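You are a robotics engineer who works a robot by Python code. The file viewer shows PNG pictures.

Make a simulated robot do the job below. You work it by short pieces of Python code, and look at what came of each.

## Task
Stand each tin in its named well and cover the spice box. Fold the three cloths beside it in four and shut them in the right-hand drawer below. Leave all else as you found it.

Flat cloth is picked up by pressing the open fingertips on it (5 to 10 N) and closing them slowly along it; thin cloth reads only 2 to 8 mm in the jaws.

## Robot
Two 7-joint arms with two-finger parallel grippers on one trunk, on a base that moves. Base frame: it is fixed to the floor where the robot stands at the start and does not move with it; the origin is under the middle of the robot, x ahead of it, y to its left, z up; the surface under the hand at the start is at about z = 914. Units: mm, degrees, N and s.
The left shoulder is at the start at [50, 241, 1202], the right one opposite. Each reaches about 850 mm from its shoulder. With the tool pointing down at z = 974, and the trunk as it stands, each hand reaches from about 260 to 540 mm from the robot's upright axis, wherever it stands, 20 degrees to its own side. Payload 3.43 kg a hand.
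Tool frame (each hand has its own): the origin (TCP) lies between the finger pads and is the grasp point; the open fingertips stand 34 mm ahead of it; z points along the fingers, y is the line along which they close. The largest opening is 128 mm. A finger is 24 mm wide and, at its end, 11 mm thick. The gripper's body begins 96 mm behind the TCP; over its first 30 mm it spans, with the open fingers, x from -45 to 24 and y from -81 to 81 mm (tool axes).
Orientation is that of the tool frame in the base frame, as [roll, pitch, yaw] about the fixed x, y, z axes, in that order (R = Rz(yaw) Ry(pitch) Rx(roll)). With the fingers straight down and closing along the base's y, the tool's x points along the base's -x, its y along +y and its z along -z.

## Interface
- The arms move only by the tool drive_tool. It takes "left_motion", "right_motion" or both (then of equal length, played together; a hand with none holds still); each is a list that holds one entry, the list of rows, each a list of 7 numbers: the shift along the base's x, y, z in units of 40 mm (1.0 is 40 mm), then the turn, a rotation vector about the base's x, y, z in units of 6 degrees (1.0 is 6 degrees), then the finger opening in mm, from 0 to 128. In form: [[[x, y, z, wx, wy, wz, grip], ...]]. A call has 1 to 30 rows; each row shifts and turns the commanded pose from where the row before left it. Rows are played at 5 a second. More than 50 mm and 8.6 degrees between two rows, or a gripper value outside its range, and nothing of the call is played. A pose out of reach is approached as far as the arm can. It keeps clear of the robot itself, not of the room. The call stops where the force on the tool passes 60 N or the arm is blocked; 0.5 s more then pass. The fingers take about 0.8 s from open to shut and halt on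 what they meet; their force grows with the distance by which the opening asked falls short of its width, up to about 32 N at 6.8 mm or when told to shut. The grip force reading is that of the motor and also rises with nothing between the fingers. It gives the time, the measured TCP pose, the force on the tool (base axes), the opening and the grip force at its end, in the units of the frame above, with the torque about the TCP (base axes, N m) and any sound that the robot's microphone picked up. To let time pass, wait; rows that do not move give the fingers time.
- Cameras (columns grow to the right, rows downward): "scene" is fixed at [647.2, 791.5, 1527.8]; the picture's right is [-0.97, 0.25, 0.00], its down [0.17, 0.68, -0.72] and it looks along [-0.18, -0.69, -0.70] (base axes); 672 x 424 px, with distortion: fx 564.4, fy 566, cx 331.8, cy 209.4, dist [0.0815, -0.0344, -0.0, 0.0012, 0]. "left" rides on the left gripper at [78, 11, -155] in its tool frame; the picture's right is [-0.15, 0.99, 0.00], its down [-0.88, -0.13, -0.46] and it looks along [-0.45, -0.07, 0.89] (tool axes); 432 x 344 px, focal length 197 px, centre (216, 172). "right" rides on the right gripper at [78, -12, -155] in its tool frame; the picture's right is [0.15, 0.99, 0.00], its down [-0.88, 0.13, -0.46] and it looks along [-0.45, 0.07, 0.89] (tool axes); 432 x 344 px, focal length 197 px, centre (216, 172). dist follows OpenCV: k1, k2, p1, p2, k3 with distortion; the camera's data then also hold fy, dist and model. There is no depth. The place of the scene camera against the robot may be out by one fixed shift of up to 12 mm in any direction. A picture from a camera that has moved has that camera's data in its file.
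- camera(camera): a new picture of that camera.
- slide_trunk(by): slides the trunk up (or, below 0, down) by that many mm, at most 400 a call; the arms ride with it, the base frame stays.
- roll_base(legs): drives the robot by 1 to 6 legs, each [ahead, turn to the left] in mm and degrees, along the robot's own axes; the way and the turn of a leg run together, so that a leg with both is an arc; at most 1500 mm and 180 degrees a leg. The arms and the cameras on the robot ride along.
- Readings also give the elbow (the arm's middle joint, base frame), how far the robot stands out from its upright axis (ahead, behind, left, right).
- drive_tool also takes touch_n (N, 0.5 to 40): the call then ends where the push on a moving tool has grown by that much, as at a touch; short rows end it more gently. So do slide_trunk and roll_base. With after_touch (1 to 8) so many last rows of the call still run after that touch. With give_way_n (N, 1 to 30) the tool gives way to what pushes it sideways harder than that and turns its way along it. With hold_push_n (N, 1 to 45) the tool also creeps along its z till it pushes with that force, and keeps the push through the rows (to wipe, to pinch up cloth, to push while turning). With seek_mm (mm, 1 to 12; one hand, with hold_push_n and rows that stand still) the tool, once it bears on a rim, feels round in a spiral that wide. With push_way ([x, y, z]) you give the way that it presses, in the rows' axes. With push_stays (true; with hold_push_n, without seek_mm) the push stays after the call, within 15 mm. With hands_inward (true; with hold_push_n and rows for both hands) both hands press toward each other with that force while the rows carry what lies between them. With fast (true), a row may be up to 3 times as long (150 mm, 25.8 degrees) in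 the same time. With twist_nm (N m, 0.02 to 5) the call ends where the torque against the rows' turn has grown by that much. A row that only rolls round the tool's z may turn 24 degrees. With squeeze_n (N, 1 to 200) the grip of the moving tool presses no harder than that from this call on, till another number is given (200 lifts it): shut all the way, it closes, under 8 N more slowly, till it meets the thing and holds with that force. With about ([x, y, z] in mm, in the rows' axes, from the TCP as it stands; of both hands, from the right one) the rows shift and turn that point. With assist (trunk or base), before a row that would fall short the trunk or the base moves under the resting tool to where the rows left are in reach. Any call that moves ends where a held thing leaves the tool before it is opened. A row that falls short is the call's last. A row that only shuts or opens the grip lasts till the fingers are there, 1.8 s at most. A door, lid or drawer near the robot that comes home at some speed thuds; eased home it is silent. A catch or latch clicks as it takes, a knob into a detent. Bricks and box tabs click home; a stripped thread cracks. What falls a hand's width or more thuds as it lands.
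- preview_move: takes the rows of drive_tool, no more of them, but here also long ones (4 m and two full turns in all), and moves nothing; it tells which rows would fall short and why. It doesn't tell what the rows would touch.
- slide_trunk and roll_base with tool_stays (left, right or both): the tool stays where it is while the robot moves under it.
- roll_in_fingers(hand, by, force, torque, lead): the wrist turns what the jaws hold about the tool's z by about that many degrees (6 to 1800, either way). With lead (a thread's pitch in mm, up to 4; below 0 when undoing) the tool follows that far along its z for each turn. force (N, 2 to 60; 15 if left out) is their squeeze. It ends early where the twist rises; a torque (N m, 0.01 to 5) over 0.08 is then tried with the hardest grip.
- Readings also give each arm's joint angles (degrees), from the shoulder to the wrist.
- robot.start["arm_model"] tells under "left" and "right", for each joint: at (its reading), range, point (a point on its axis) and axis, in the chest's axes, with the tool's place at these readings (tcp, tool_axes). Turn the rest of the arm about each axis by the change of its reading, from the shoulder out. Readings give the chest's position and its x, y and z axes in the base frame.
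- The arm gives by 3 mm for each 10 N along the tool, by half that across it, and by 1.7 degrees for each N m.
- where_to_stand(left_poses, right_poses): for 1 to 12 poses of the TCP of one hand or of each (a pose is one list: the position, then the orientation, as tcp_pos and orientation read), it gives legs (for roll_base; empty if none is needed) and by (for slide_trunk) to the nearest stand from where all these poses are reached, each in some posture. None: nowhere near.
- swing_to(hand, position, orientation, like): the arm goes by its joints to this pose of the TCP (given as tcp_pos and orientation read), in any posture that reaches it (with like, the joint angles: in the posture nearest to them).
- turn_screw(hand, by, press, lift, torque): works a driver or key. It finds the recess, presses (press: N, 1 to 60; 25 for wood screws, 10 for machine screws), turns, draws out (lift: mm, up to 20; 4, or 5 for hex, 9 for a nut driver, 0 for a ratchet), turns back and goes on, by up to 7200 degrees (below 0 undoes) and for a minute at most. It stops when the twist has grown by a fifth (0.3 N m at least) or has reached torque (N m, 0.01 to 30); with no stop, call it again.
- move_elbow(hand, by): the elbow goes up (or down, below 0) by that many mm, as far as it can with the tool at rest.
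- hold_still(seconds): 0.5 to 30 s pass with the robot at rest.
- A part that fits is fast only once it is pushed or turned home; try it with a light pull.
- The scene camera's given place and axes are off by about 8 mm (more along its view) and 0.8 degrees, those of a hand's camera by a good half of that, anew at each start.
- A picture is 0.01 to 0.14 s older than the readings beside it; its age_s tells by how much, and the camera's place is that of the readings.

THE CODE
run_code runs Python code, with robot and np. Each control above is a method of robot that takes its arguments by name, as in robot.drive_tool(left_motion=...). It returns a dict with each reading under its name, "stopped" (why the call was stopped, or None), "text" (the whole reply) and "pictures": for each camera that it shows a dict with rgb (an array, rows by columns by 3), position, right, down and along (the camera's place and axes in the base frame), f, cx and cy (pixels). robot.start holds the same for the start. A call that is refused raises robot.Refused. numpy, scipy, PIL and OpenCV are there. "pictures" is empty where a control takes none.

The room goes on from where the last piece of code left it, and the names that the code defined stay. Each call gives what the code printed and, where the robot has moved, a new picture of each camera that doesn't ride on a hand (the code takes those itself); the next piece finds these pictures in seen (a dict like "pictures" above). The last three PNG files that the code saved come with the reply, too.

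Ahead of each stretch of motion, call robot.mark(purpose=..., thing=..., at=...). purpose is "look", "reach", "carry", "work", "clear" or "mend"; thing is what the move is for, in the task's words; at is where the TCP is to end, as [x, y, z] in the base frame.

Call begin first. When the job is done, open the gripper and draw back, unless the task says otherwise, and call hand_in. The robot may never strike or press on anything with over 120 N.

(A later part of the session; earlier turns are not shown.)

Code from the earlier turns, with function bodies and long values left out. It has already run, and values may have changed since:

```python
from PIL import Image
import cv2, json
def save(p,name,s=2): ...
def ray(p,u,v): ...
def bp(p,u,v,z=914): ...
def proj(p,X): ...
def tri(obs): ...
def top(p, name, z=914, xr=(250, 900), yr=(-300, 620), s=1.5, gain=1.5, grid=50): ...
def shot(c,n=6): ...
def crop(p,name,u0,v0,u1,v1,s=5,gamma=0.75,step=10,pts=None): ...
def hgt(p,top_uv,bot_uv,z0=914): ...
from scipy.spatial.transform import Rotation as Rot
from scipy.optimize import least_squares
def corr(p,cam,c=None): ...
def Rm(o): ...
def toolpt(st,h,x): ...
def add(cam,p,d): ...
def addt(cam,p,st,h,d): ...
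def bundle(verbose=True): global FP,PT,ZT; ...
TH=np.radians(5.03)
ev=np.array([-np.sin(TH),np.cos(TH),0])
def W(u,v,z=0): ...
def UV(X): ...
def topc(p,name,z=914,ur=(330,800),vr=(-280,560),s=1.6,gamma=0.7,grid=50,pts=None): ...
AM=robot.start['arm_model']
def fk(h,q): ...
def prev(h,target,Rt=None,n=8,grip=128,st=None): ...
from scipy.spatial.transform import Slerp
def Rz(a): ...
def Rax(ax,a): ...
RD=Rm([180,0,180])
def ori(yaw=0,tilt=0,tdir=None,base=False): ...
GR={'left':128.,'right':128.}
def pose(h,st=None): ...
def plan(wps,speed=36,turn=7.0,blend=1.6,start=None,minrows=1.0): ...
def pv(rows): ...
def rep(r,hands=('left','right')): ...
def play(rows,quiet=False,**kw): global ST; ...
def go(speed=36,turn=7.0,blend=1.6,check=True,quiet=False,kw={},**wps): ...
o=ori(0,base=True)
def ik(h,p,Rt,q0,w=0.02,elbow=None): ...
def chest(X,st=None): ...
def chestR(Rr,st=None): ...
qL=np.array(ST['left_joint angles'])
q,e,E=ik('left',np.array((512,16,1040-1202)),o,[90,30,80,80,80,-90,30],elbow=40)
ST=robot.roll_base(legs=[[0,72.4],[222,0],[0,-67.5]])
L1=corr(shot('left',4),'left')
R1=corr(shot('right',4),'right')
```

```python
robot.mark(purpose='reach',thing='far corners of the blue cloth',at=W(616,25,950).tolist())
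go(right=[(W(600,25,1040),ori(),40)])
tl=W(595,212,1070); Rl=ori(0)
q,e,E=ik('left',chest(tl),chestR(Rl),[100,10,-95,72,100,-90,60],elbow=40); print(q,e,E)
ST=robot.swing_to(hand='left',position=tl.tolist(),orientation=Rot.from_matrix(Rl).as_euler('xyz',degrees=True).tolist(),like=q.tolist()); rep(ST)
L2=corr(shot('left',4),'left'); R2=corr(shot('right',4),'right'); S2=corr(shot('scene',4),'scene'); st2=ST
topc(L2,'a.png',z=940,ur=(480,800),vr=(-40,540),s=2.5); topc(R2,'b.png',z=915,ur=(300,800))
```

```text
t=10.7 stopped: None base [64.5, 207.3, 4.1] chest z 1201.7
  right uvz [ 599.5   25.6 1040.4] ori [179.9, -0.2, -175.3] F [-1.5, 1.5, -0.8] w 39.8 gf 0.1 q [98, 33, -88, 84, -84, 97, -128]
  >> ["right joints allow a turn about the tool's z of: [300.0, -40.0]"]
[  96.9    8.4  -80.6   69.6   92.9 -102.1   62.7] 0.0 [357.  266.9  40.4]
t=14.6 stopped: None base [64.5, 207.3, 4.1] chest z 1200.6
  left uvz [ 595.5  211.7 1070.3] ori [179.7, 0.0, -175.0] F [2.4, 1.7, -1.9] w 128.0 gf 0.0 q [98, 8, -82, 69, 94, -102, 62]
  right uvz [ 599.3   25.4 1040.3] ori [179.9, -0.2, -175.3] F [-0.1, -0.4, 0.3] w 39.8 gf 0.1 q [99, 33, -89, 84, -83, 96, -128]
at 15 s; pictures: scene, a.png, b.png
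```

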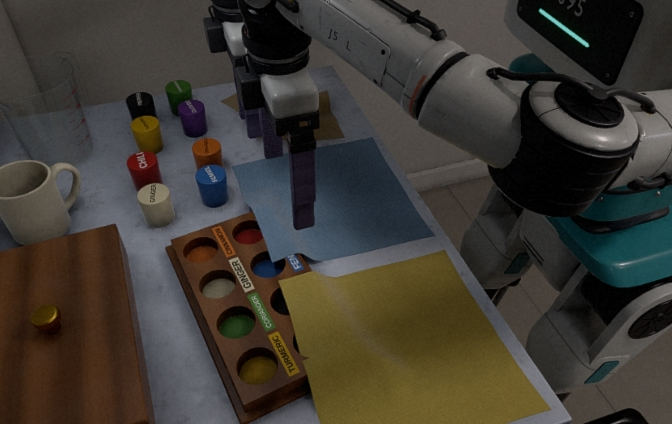

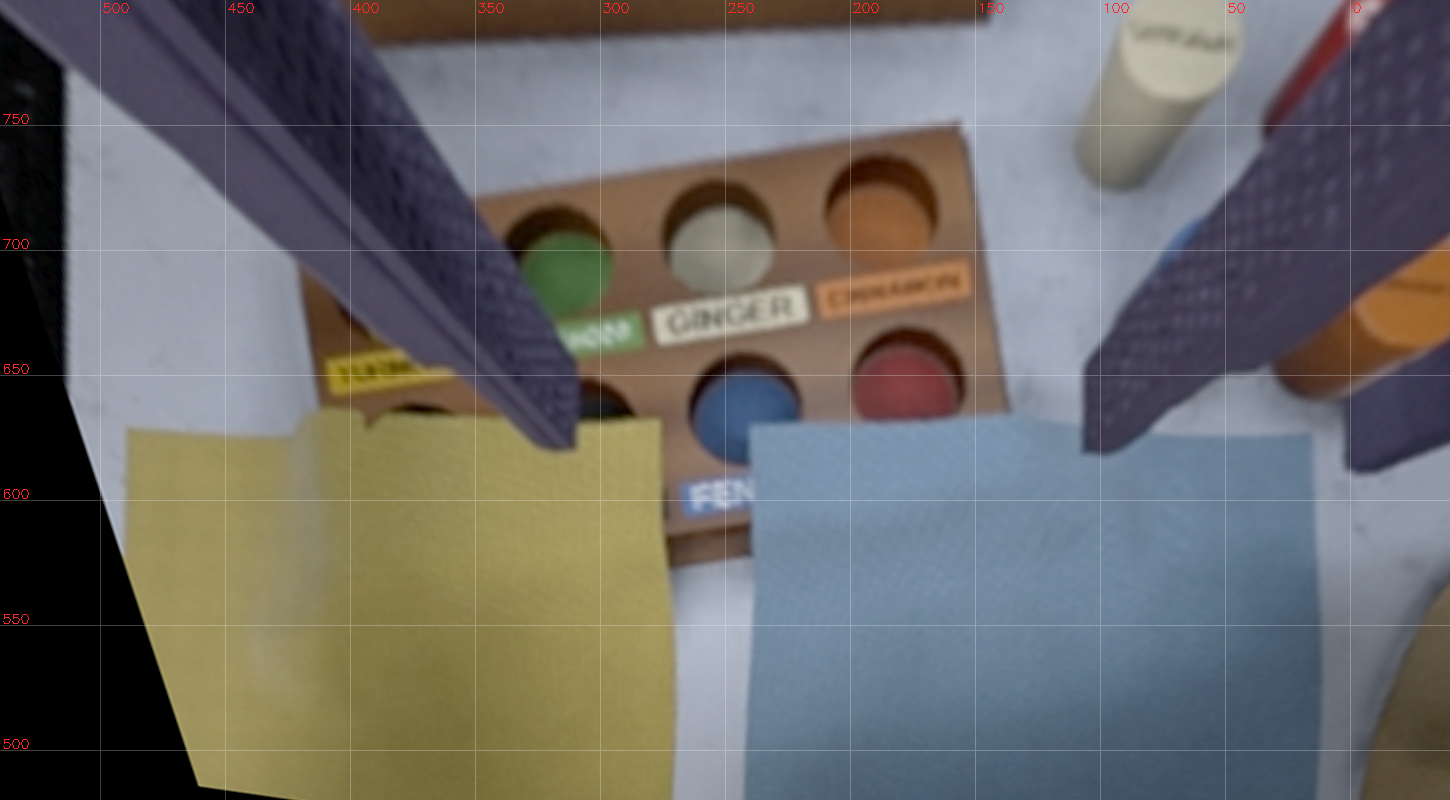

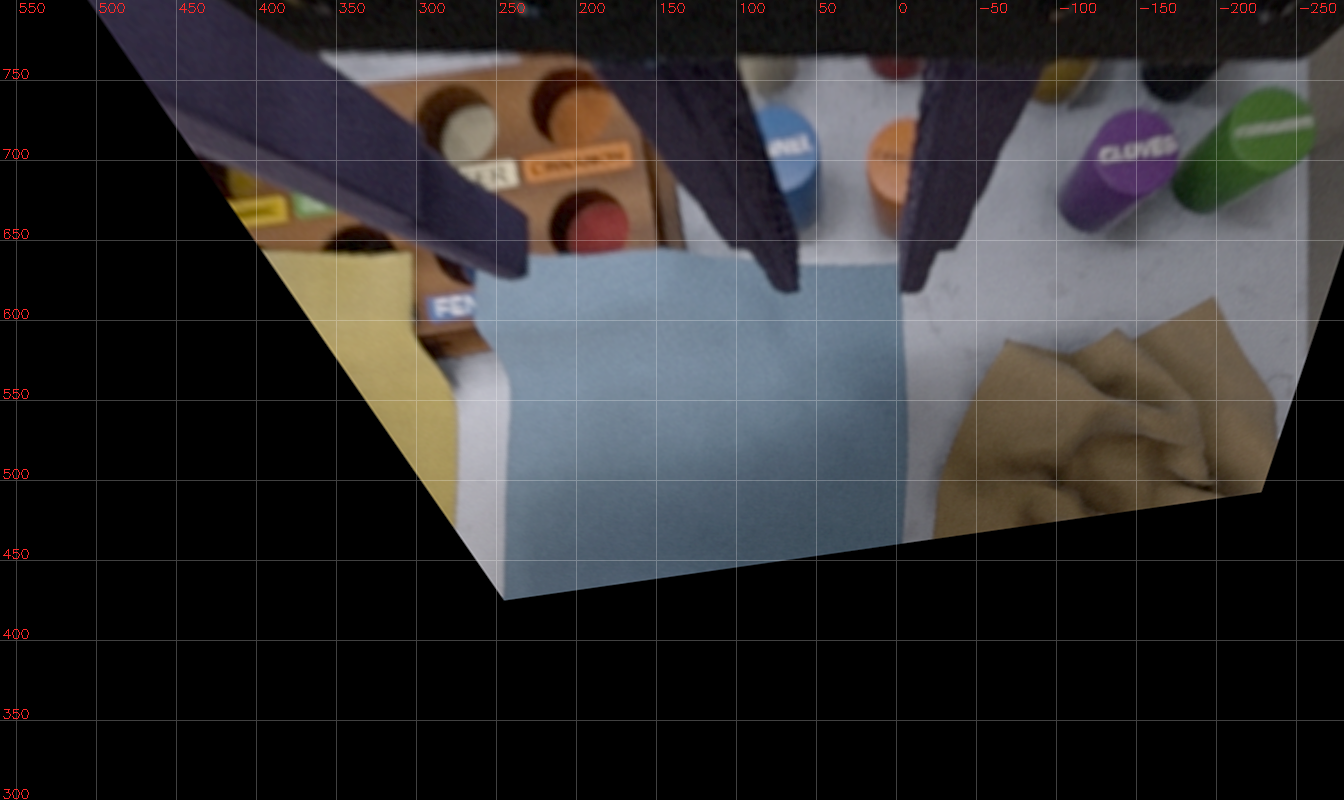

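```python
print(pv(plan({'left':[(W(613,210,982),ori(),36),(W(613,193,976),None,0),(W(520,193,1015),),(W(410,195,965),ori(0,15))],'right':[(W(617,24,954),ori(),36),(W(617,41,948),None,0),(W(520,41,1015),),(W(410,43,965),ori(0,15))]})))
robot.mark(purpose='reach',thing='far corners of the blue cloth',at=W(613,210,976).tolist())
go(left=[(W(613,210,1015),ori(),36),(W(613,210,984),)],right=[(W(617,24,985),ori(),36),(W(617,24,956),)],speed=[30,18])
def still(hands,n,g=None): return {h:[[0,0,0,0,0,0,GR[h] if g is None else g]]*n for h in hands}
r=play(still(['left','right'],6),hold_push_n=8)
L3=corr(shot('left',3),'left'); R3=corr(shot('right',3),'right')
save(L3,'a.png',2); save(R3,'b.png',2)
```

```text
every row is in reach
t=16.4 stopped: None base [64.5, 207.3, 4.1] chest z 1201.3
  left uvz [613.  209.9 983.8] ori [-179.6, 0.0, -174.9] F [2.9, 2.1, 1.9] w 35.8 gf 0.1 q [90, 8, -87, 67, 89, -93, 60]
  right uvz [617.8  24.3 956.2] ori [180.0, 0.2, -174.9] F [-1.1, 1.3, 1.4] w 36.8 gf 0.1 q [91, 31, -93, 81, -89, 88, -131]
  >> ["left joints allow a turn about the tool's z of: [230.0, -110.0]", "right joints allow a turn about the tool's z of: [300.0, -40.0]"]
t=17.9 stopped: None base [64.5, 207.3, 4.1] chest z 1201.5
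  left uvz [612.3 210.  975. ] ori [-179.7, 0.1, -174.9] F [1.9, 1.9, 6.8] w 35.5 gf 0.1 q [89, 8, -87, 68, 88, -92, 60]
  right uvz [617.7  24.  949.3] ori [180.0, 0.4, -174.9] F [0.0, 1.6, 6.4] w 36.8 gf 0.0 q [90, 31, -93, 81, -90, 87, -131]
  >> ["left joints allow a turn about the tool's z of: [230.0, -110.0]", "right joints allow a turn about the tool's z of: [300.0, -40.0]"]
at 18 s; pictures: scene, a.png, b.png
```

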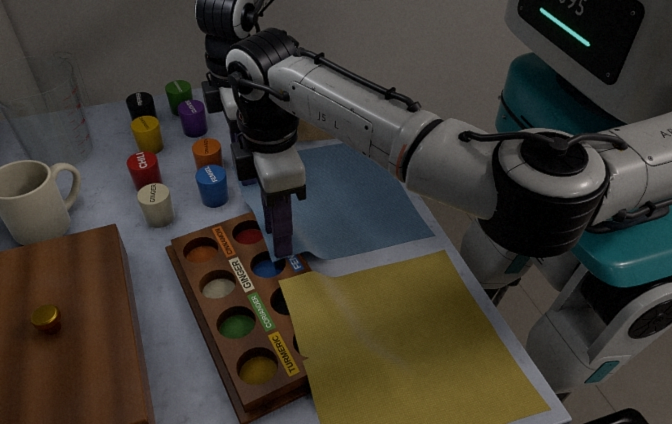

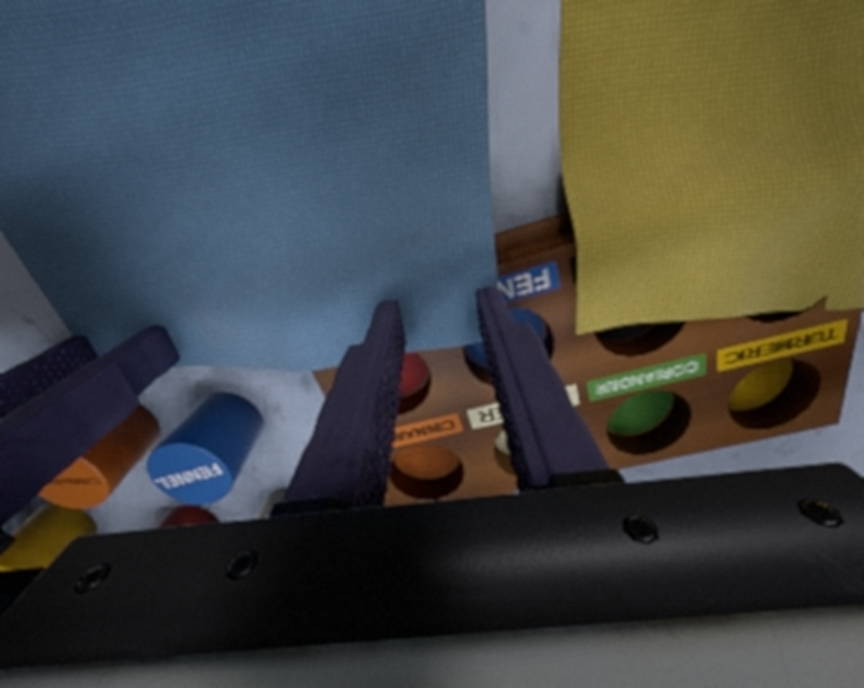

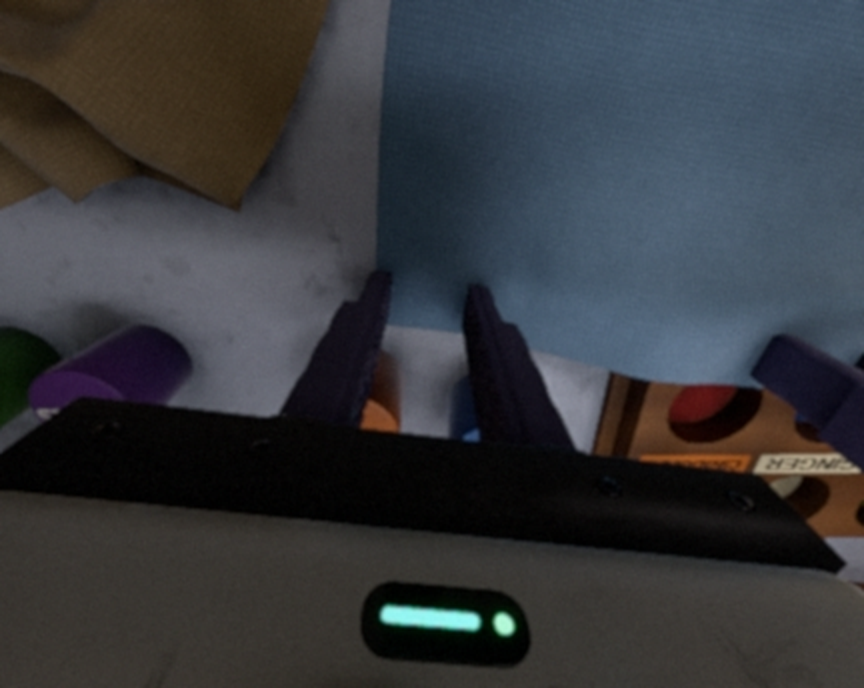

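```python
def pinch(shift,w0=None,step=4,push=8):
    rows={}
    for h,s in shift.items():
        g0=GR[h] if w0 is None else w0; n=int(np.ceil(g0/step)); rr=[]
        for i in range(n+3):
            d=np.array(s,float)/n/40 if 1<=i<=n else np.zeros(3)
            rr.append([float(x) for x in d]+[0,0,0,float(max(0,g0-step*(i+1)))])
        rows[h]=rr
    N=max(len(v) for v in rows.values())
    for h in rows: rows[h]+= [[0,0,0,0,0,0,0]]*(N-len(rows[h]))
    return play(rows,hold_push_n=push)
def look(n=3,s=2):
    global LL,RR,SS
    LL=corr(shot('left',n),'left'); RR=corr(shot('right',n),'right'); SS=corr(shot('scene',n),'scene')
    im=np.concatenate([LL['rgb'],RR['rgb']],1); im=(255*(im/255.)**0.75).astype(np.uint8)
    Image.fromarray(cv2.resize(im,None,fx=s,fy=s,interpolation=cv2.INTER_CUBIC)).save('hands.png')
robot.mark(purpose='work',thing='pinch up the blue cloth',at=W(613,194,975).tolist())
r=pinch({'left':-16*ev,'right':16*ev})
look()
```

```text
t=21.1 stopped: None base [64.5, 207.3, 4.1] chest z 1201.3
  left uvz [612.4 194.2 975. ] ori [-179.9, 0.4, -174.8] F [2.4, 5.5, 7.5] w 2.2 gf 10.8 q [89, 5, -87, 65, 88, -92, 60]
  right uvz [617.5  39.7 949.2] ori [180.0, 0.2, -175.0] F [-0.7, -2.7, 8.5] w 2.0 gf 25.6 q [90, 29, -93, 80, -90, 87, -130]
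  >> ["left joints allow a turn about the tool's z of: [230.0, -110.0]", "right joints allow a turn about the tool's z of: [300.0, -40.0]"]
at 21 s; pictures: scene, hands.png
```

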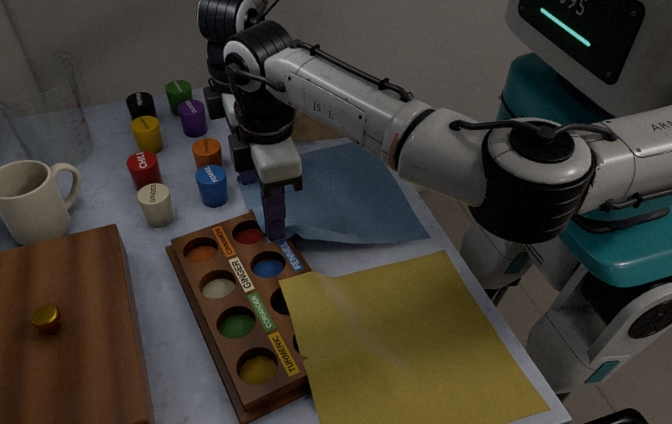

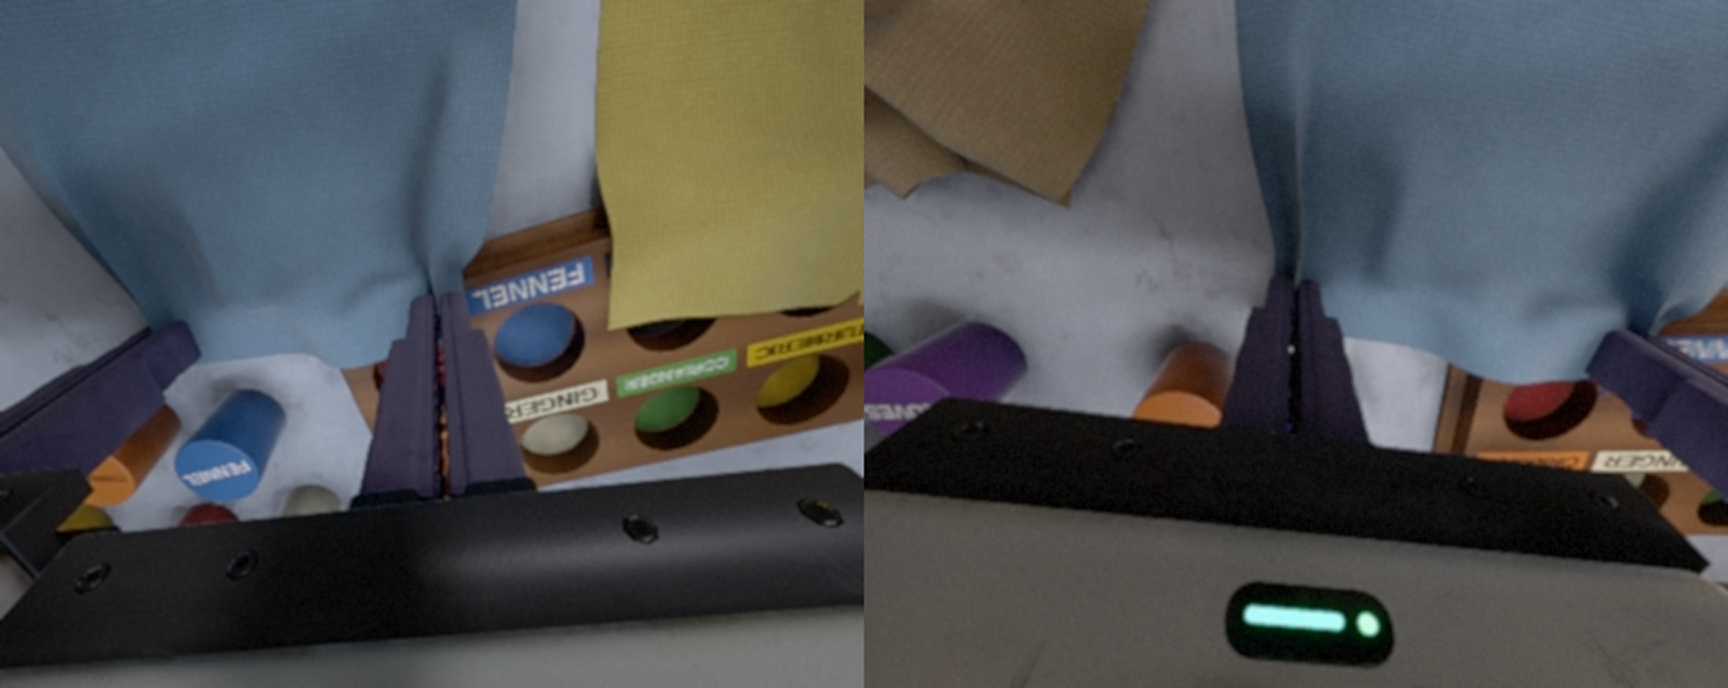

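```python
robot.mark(purpose='work',thing='fold the blue cloth back off the box',at=W(425,199,985).tolist())
go(left=[(W(600,196,998),ori(),0),(W(520,199,1018),),(W(465,200,1008),ori(0,6)),(W(425,200,985),ori(0,12))],
   right=[(W(603,42,985),ori(),0),(W(520,45,1018),),(W(465,46,1008),ori(0,6)),(W(425,46,985),ori(0,12))],speed=[14,20,20,16])
look(); crop(SS,'a.png',200,80,500,320,s=4)
```

```text
t=24.6 stopped: None base [64.5, 207.3, 4.1] chest z 1202.0
  left uvz [425.5 199.7 980.9] ori [-179.5, 11.6, -175.0] F [2.9, 0.6, -1.1] w 2.2 gf 10.2 q [90, 14, -88, 120, 80, -94, 105]
  right uvz [424.7  46.7 979.9] ori [-179.8, 11.9, -174.6] F [-0.3, -1.4, 0.7] w 2.0 gf 25.3 q [94, 46, -92, 137, -99, 88, -90]
  >> ["left joints allow a turn about the tool's z of: [270.0, -70.0]", "right joints allow a turn about the tool's z of: [260.0, -80.0]"]
at 25 s; pictures: scene, hands.png, a.png
```

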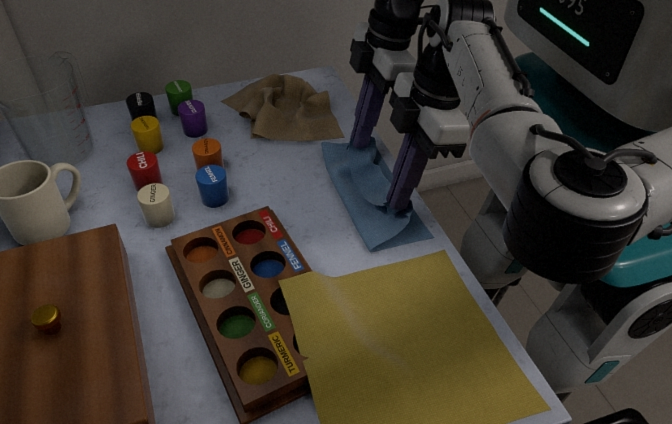

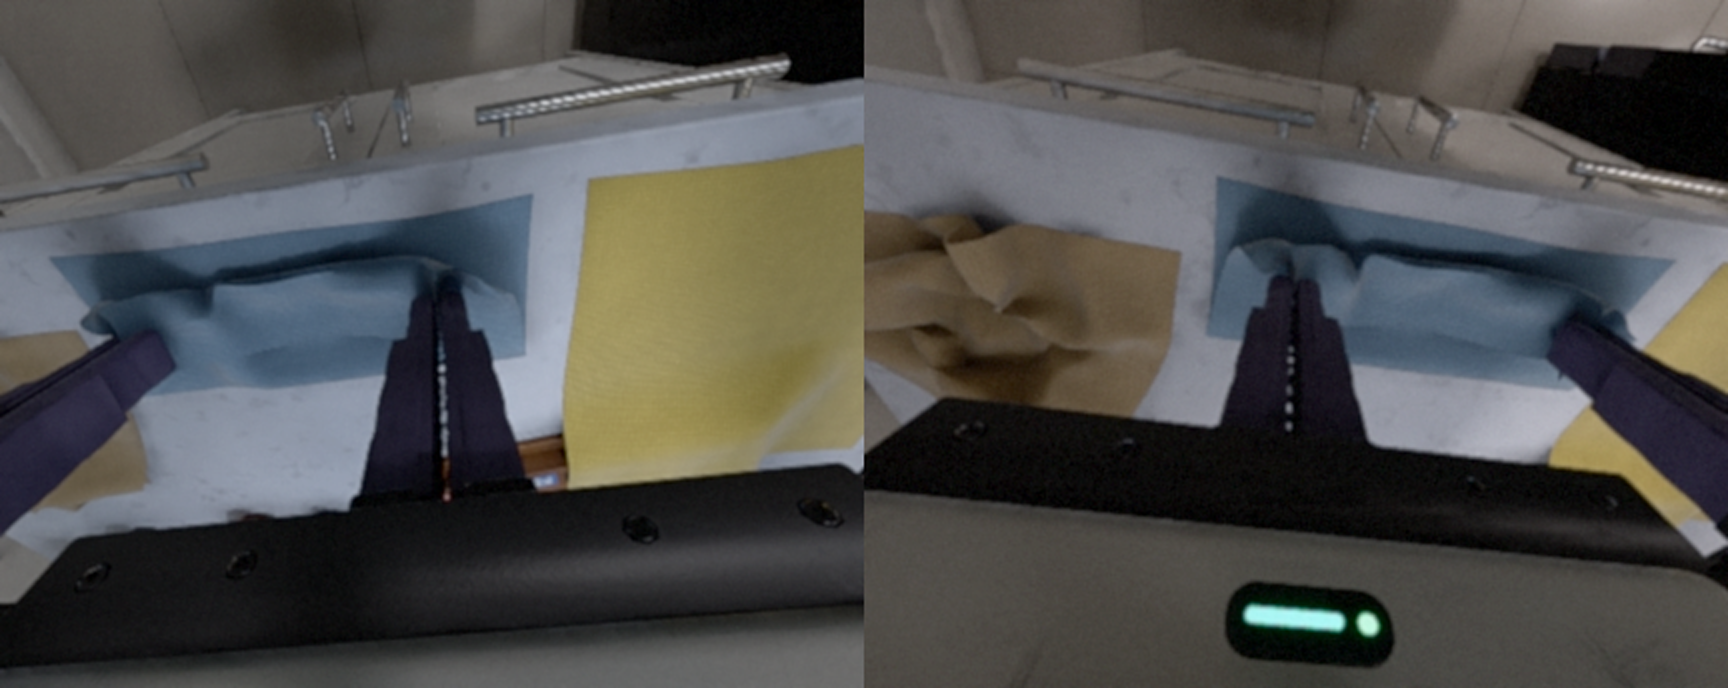

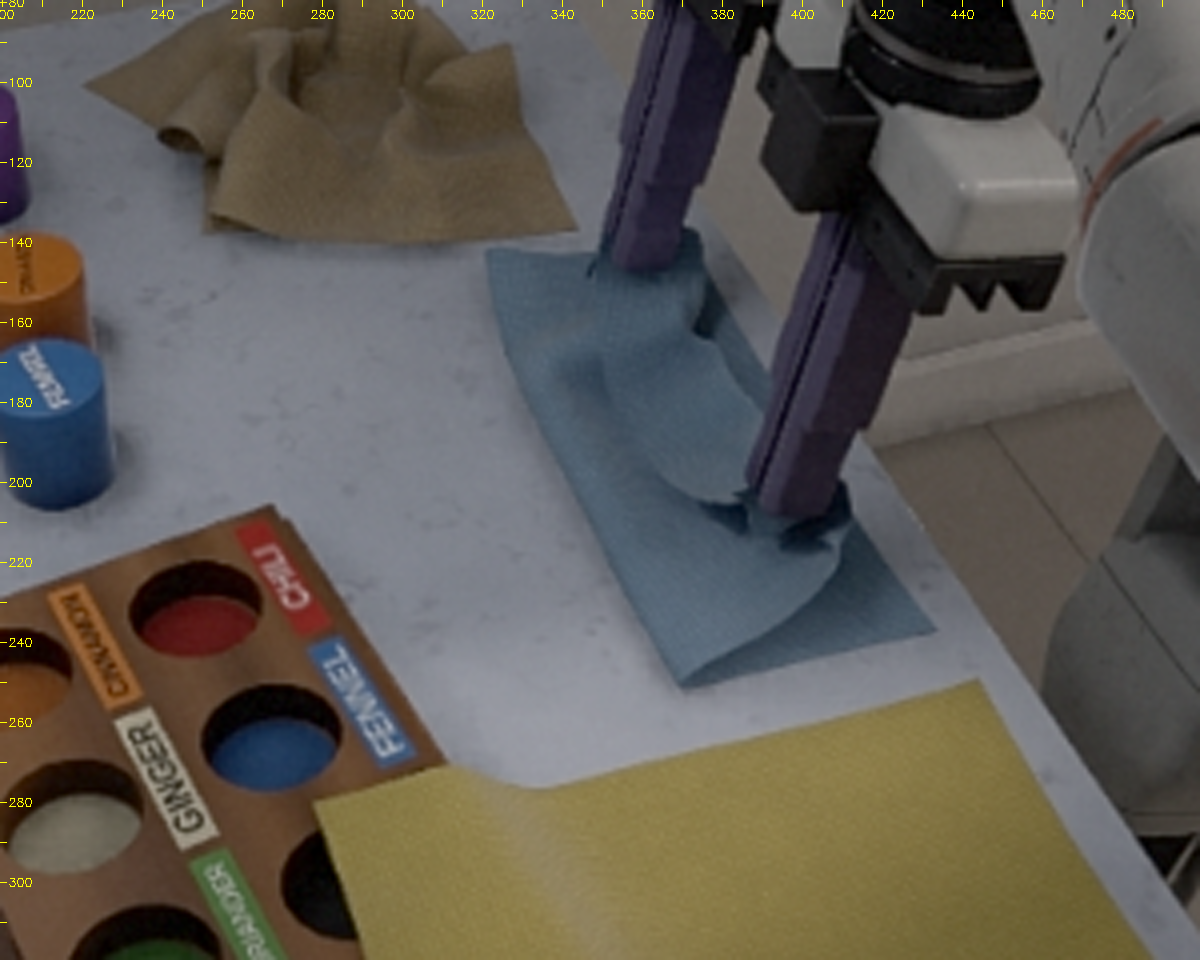

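```python
topc(SS,'a.png',z=917,ur=(350,600),vr=(-50,300),s=4,grid=25)
topc(LL,'b.png',z=917,ur=(350,600),vr=(-50,300),s=4,grid=25)
topc(RR,'c.png',z=917,ur=(350,600),vr=(-50,300),s=4,grid=25)
```

```text
at 25 s; pictures: a.png, b.png, c.png
```

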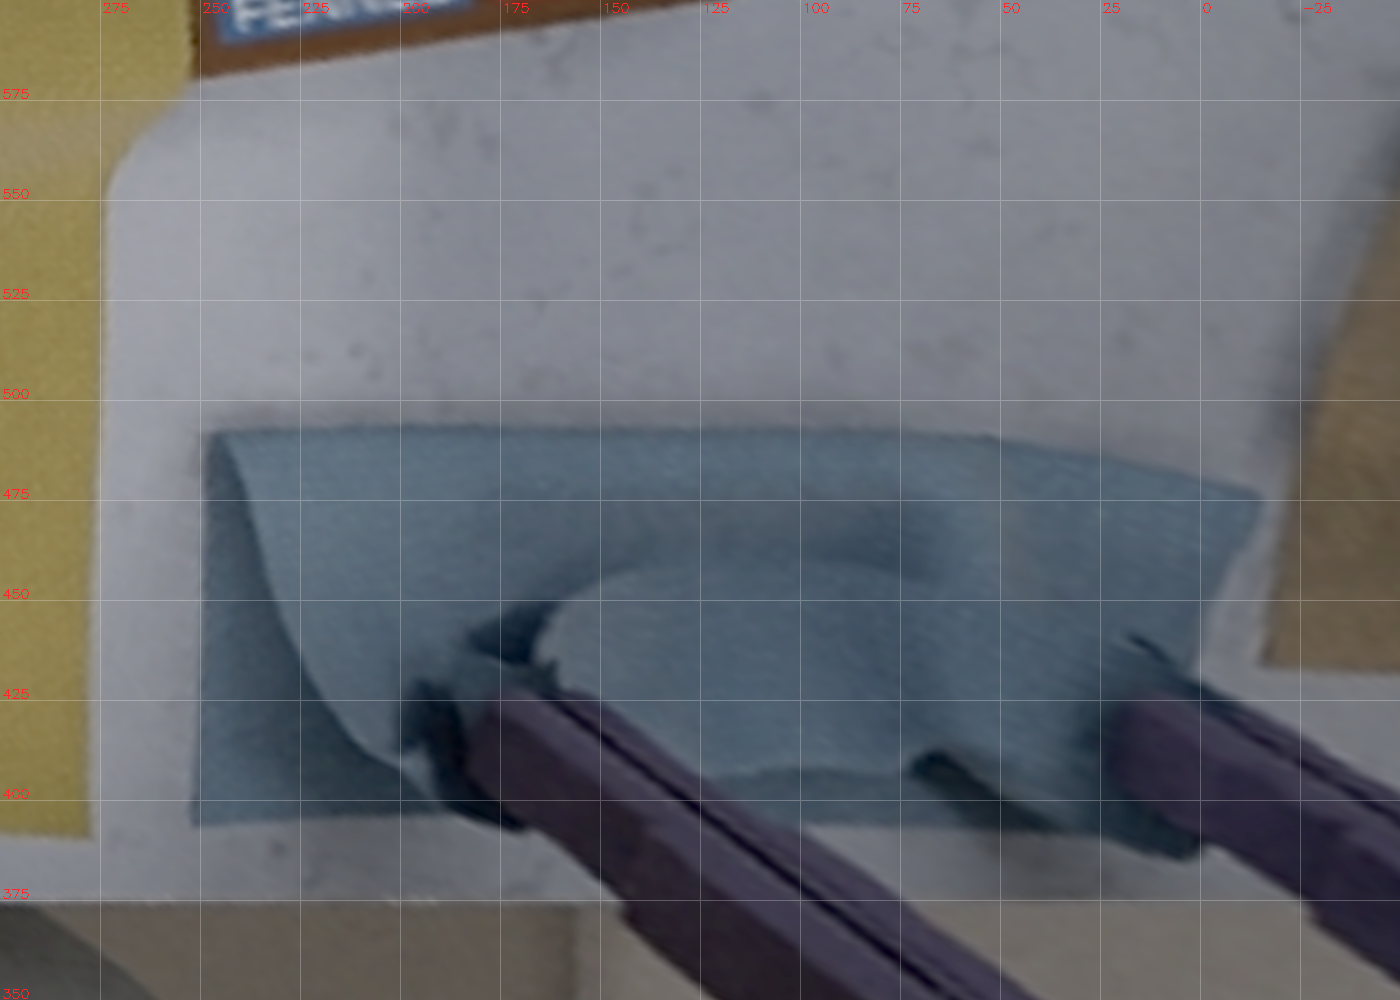

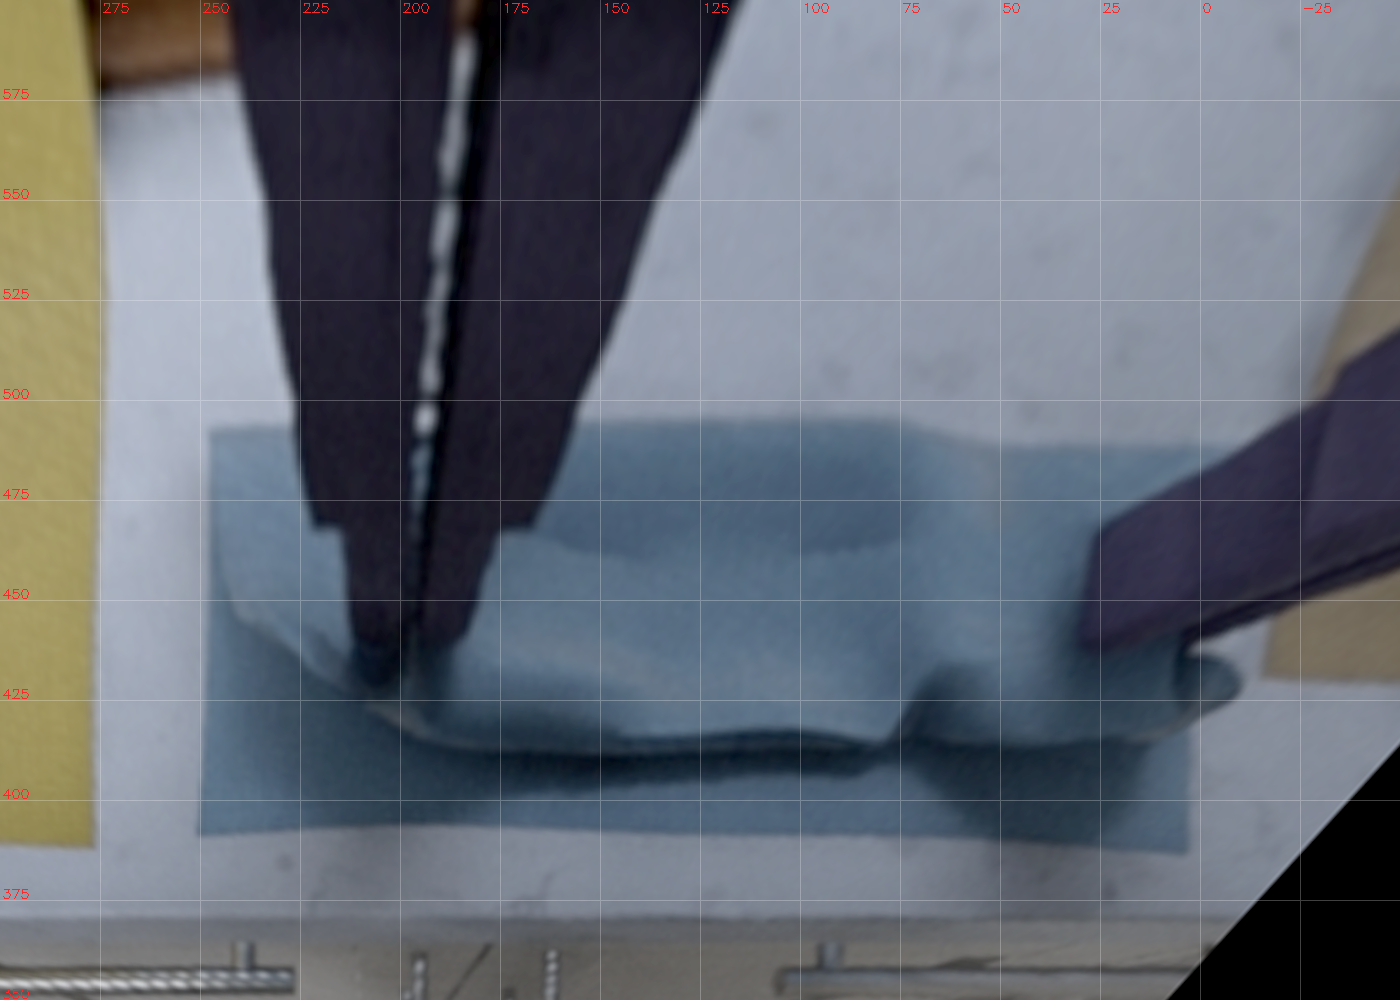

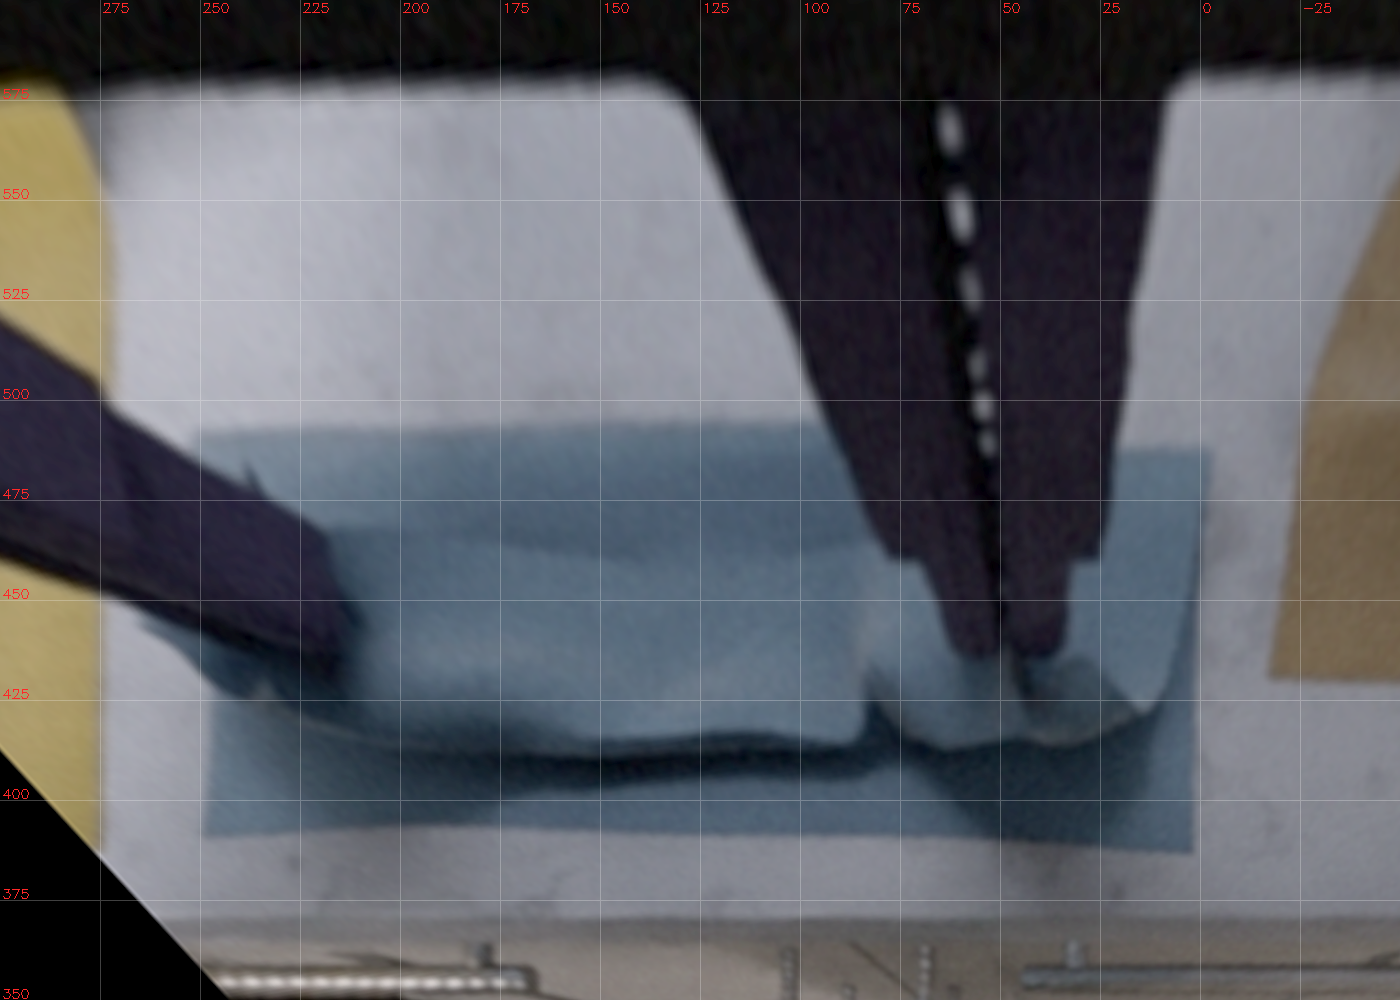

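```python
def tcp_from_tip(u,v,z,Rr,d=33): return W(u,v,z)-Rr[:,2]*d
for back in [130,160,190]:
    wl=[];wr=[]
    for (u,z,a) in [(470,1000,12),(490,1010,45),(470,985,80),(445,952,92)]:
        Rr=ori(0,a); wl.append((tcp_from_tip(u+back,200,z,Rr),Rr,0)); wr.append((tcp_from_tip(u+back,47,z,Rr),Rr,0))
    print(back,pv(plan({'left':wl,'right':wr})))
    for h,w in (('left',wl),('right',wr)):
        q=ST[h+'_joint angles']
        for p,Rr,g in w: q,e,E=ik(h,chest(p),chestR(Rr),q)
        print(h,q,e,E)
```

```text
130 right hand would fall short: row 14, 15, 16, 17, 18 (row 14: joint 3, 5 at its end (1 is at the shoulder); short by 4.0 mm and 3.0 degrees; another posture of the arm reaches the last pose; with assist the robot looks for a place from which the rows are in reach)
left [  65.2    6.2 -121.5  107.6  -28.2 -115.   112.6] 0.0 [ 327.2  257.6 -139.4]
right [  97.8    2.2 -147.   125.9 -164.   115.   -25.6] 18.5 [ 359.6 -242.    25.6]
160 right hand would fall short: row 15, 16, 17, 18, 19 (row 15: joint 3, 5 at its end (1 is at the shoulder); short by 5.0 mm and 3.0 degrees; another posture of the arm reaches the last pose; with assist the robot looks for a place from which the rows are in reach)
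left [  75.5    1.3 -129.3  104.1  -14.3 -113.6  124.9] 0.0 [347.3 232.5 -90. ]
right [  96.3    1.3 -147.   119.7 -164.   115.   -26.2] 17.5 [ 360.1 -237.3   17.3]
190 right hand would fall short: row 16, 17, 18, 19, 20 (row 16: joint 3, 5 at its end (1 is at the shoulder); short by 5.0 mm and 3.0 degrees; another posture of the arm reaches the last pose; with assist the robot looks for a place from which the rows are in reach)
left [  74.3    4.1 -125.8  100.1  -17.1 -107.2  122.4] 0.0 [345.6 247.1 -95.5]
right [  97.7    2.1 -147.   115.1 -164.   109.   -27.8] 17.1 [ 359.6 -241.6   25.2]
at 25 s; pictures: scene
```

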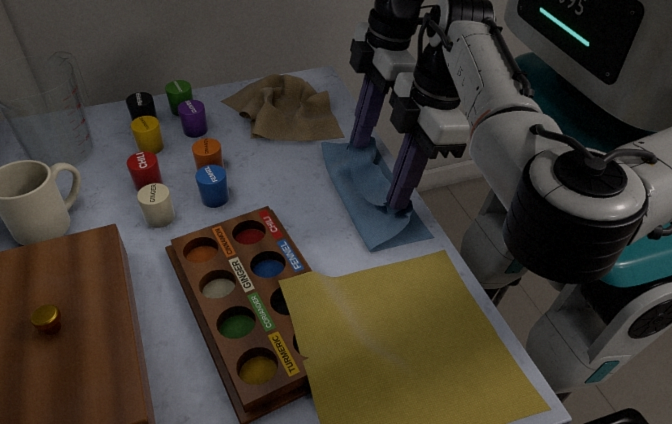

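```python
for back in [130,170,220]:
  for dz in [0,100,180,260]:
    out=[]
    for h,v in (('left',200),('right',47)):
        q=ST[h+'_joint angles']; s=''
        for (u,z,a) in [(470,1000,12),(490,1010,45),(480,1000,65),(470,985,80),(455,965,90),(445,952,95)]:
            Rr=ori(0,a); p=tcp_from_tip(u+back,v,z+dz,Rr)
            q,e,E=ik(h,chest(p),chestR(Rr),q); s+=' %.0f'%e
        out.append((s,np.round(q).astype(int).tolist(),np.round(E).astype(int).tolist()))
    print(back,dz,out)
```

```text
130 0 [(' 0 0 0 0 0 0', [63, 6, -122, 105, -33, -115, 112], [322, 258, -149]), (' 0 0 0 9 16 21', [97, 2, -147, 125, -164, 115, -25], [360, -240, 24])]
130 100 [(' 0 0 0 0 0 0', [66, 11, -108, 119, -34, -115, 95], [329, 280, -130]), (' 0 0 0 1 8 13', [114, 4, -147, 138, -164, 115, -25], [340, -253, 111])]
130 180 [(' 0 0 0 0 0 0', [121, -12, -129, 127, 31, -115, 147], [313, 162, 145]), (' 0 0 0 3 9 5', [126, 5, -147, 144, -164, 115, -25], [311, -260, 168])]
130 260 [(' 0 0 0 0 0 0', [122, 2, -113, 130, 27, -115, 127], [318, 231, 157]), (' 0 0 0 0 13 18', [131, 22, -131, 144, -164, 109, -46], [282, -341, 181])]
170 0 [(' 0 0 0 0 0 0', [74, 2, -130, 100, -18, -113, 125], [344, 234, -99]), (' 0 0 0 8 16 19', [95, 1, -147, 116, -164, 115, -26], [360, -234, 12])]
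170 100 [(' 0 0 0 0 0 0', [86, 5, -121, 114, -11, -115, 117], [359, 252, -34]), (' 0 0 0 2 9 12', [112, 4, -147, 130, -164, 113, -26], [343, -251, 102])]
170 180 [(' 0 0 0 0 0 0', [99, 6, -116, 121, 1, -115, 116], [358, 256, 37]), (' 0 0 0 0 3 6', [128, 8, -147, 138, -164, 105, -28], [303, -274, 178])]
170 260 [(' 0 0 0 0 0 0', [108, 9, -106, 124, 11, -112, 110], [346, 273, 90]), (' 0 0 0 0 0 1', [145, 15, -147, 142, -164, 92, -32], [236, -312, 238])]
220 0 [(' 0 0 0 0 0 0', [72, 5, -123, 93, -22, -102, 121], [341, 253, -108]), (' 0 0 0 8 15 18', [97, 2, -147, 108, -164, 106, -29], [360, -238, 21])]
220 100 [(' 0 0 0 0 0 0', [85, 8, -118, 107, -13, -105, 116], [357, 268, -38]), (' 0 0 0 2 9 13', [114, 5, -147, 121, -164, 103, -29], [341, -259, 108])]
220 180 [(' 0 0 0 0 0 0', [95, 11, -112, 114, -4, -105, 111], [358, 279, 17]), (' 0 0 0 0 4 8', [128, 10, -147, 129, -164, 96, -31], [303, -282, 176])]
220 260 [(' 10 0 0 0 0 0', [105, 12, -106, 116, 7, -102, 107], [348, 288, 76]), (' 0 0 0 0 0 2', [142, 16, -147, 132, -164, 85, -35], [248, -314, 228])]
at 25 s; pictures: none, as the robot has not moved
```

```python
robot.mark(purpose='mend',thing='fold of the blue cloth: turn the curled edge over',at=W(410,200,950).tolist())
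ST=robot.roll_base(legs=[[-165,0]],tool_stays='both'); rep(ST)
def foldwp(hu,hz,a,v,off=32):
    Rr=ori(0,a); return (tcp_from_tip(hu+off*np.cos(np.radians(a)),v,hz+off*np.sin(np.radians(a)),Rr),Rr,0)
seq=[(440,992,25),(495,1008,38),(530,998,48),(530,984,55)]
go(left=[foldwp(*s,200) for s in seq],right=[foldwp(*s,46) for s in seq],speed=18,turn=5)
look(); crop(SS,'a.png',200,80,500,320,s=4)
```

```text
t=28.6 stopped: None base [-102.4, 194.4, 4.1] chest z 1200.1
  left uvz [421.7 198.2 980.4] ori [-179.6, 11.8, -175.3] F [0.3, 1.5, 0.2] w 2.2 gf 10.4 q [90, 12, -88, 86, 79, -88, 74]
  right uvz [420.2  45.5 980.3] ori [-179.9, 11.9, -174.7] F [-1.3, 0.4, 0.6] w 2.0 gf 25.5 q [93, 37, -92, 101, -98, 84, -116]
t=32.2 stopped: None base [-102.5, 194.4, 4.1] chest z 1199.8
  left uvz [ 520.9  199.9 1029.2] ori [180.0, 55.1, -174.8] F [2.5, -0.8, 2.0] w 2.2 gf 10.6 q [93, 13, -100, 96, 36, -79, 94]
  right uvz [ 521.4   44.9 1028.9] ori [179.9, 55.1, -175.1] F [-1.2, -1.1, 0.5] w 2.0 gf 25.7 q [90, 40, -97, 111, -148, 70, -96]
  >> ["left joints allow a turn about the tool's z of: [300.0, -140.0]", "right joints allow a turn about the tool's z of: [300.0, -110.0]"]
at 32 s; pictures: scene, hands.png, a.png
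```

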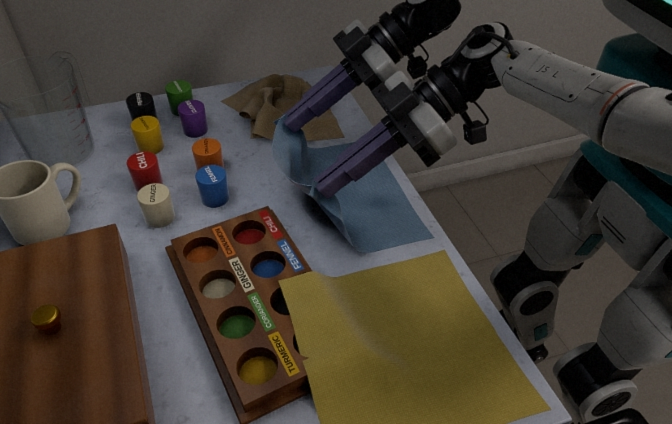

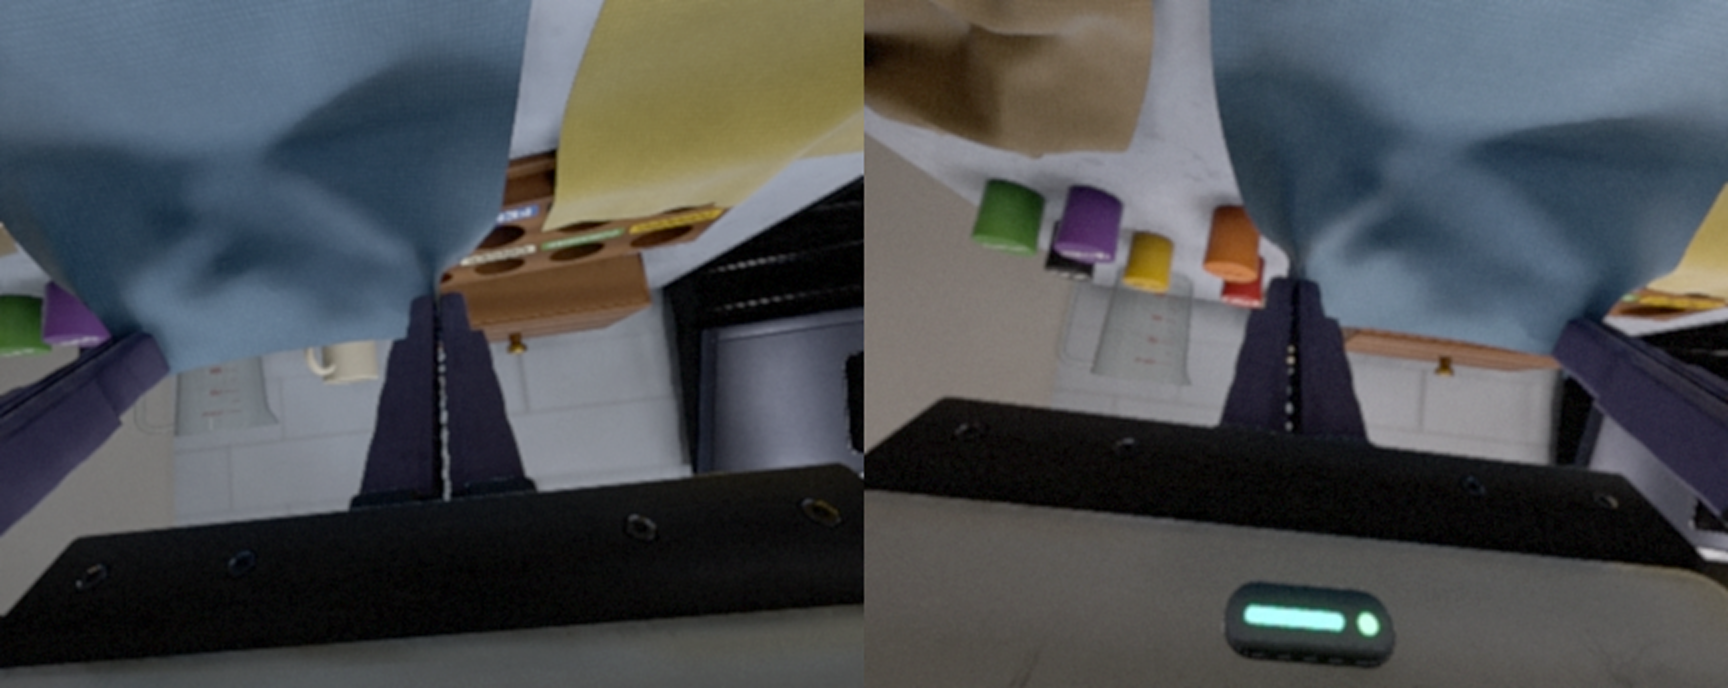

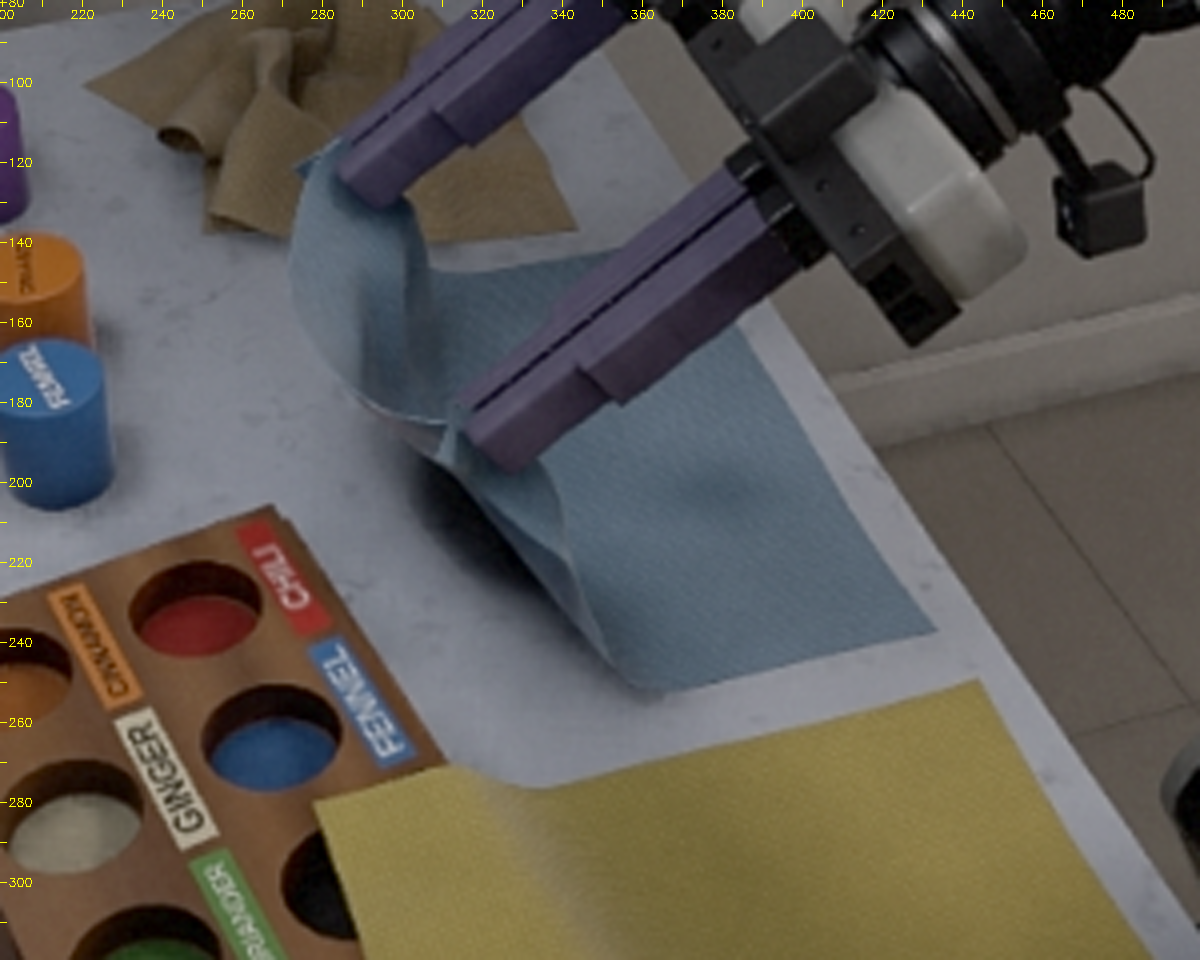

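```python
ST=robot.slide_trunk(by=-165,tool_stays='both'); rep(ST); print(ST['stands out'])
seq=[(505,982,72),(474,966,84),(456,944,88),(447,926,90)]
rows=plan({'left':[foldwp(*s,200) for s in seq],'right':[foldwp(*s,46) for s in seq]},speed=16,turn=5)
print(pv(rows))
```

```text
t=35.3 stopped: None base [-102.5, 194.4, 4.1] chest z 1035.3
  left uvz [ 521.1  200.1 1030.5] ori [-179.9, 55.2, -174.8] F [3.1, 0.7, -0.3] w 2.2 gf 10.3 q [108, 13, -89, 92, 54, -85, 80]
  right uvz [ 521.6   44.8 1030. ] ori [-180.0, 55.1, -175.0] F [-1.4, -0.6, -0.9] w 2.0 gf 25.7 q [107, 39, -87, 106, -124, 78, -110]
[640.0, 280.0, 350.0, 480.0]
right hand would fall short: row 9, 10, 11 (row 9: joint 3, 5 at its end (1 is at the shoulder); short by 6.0 mm and 1.0 degrees; another posture of the arm reaches the last pose; with assist the robot looks for a place from which the rows are in reach)
at 35 s; pictures: scene
```

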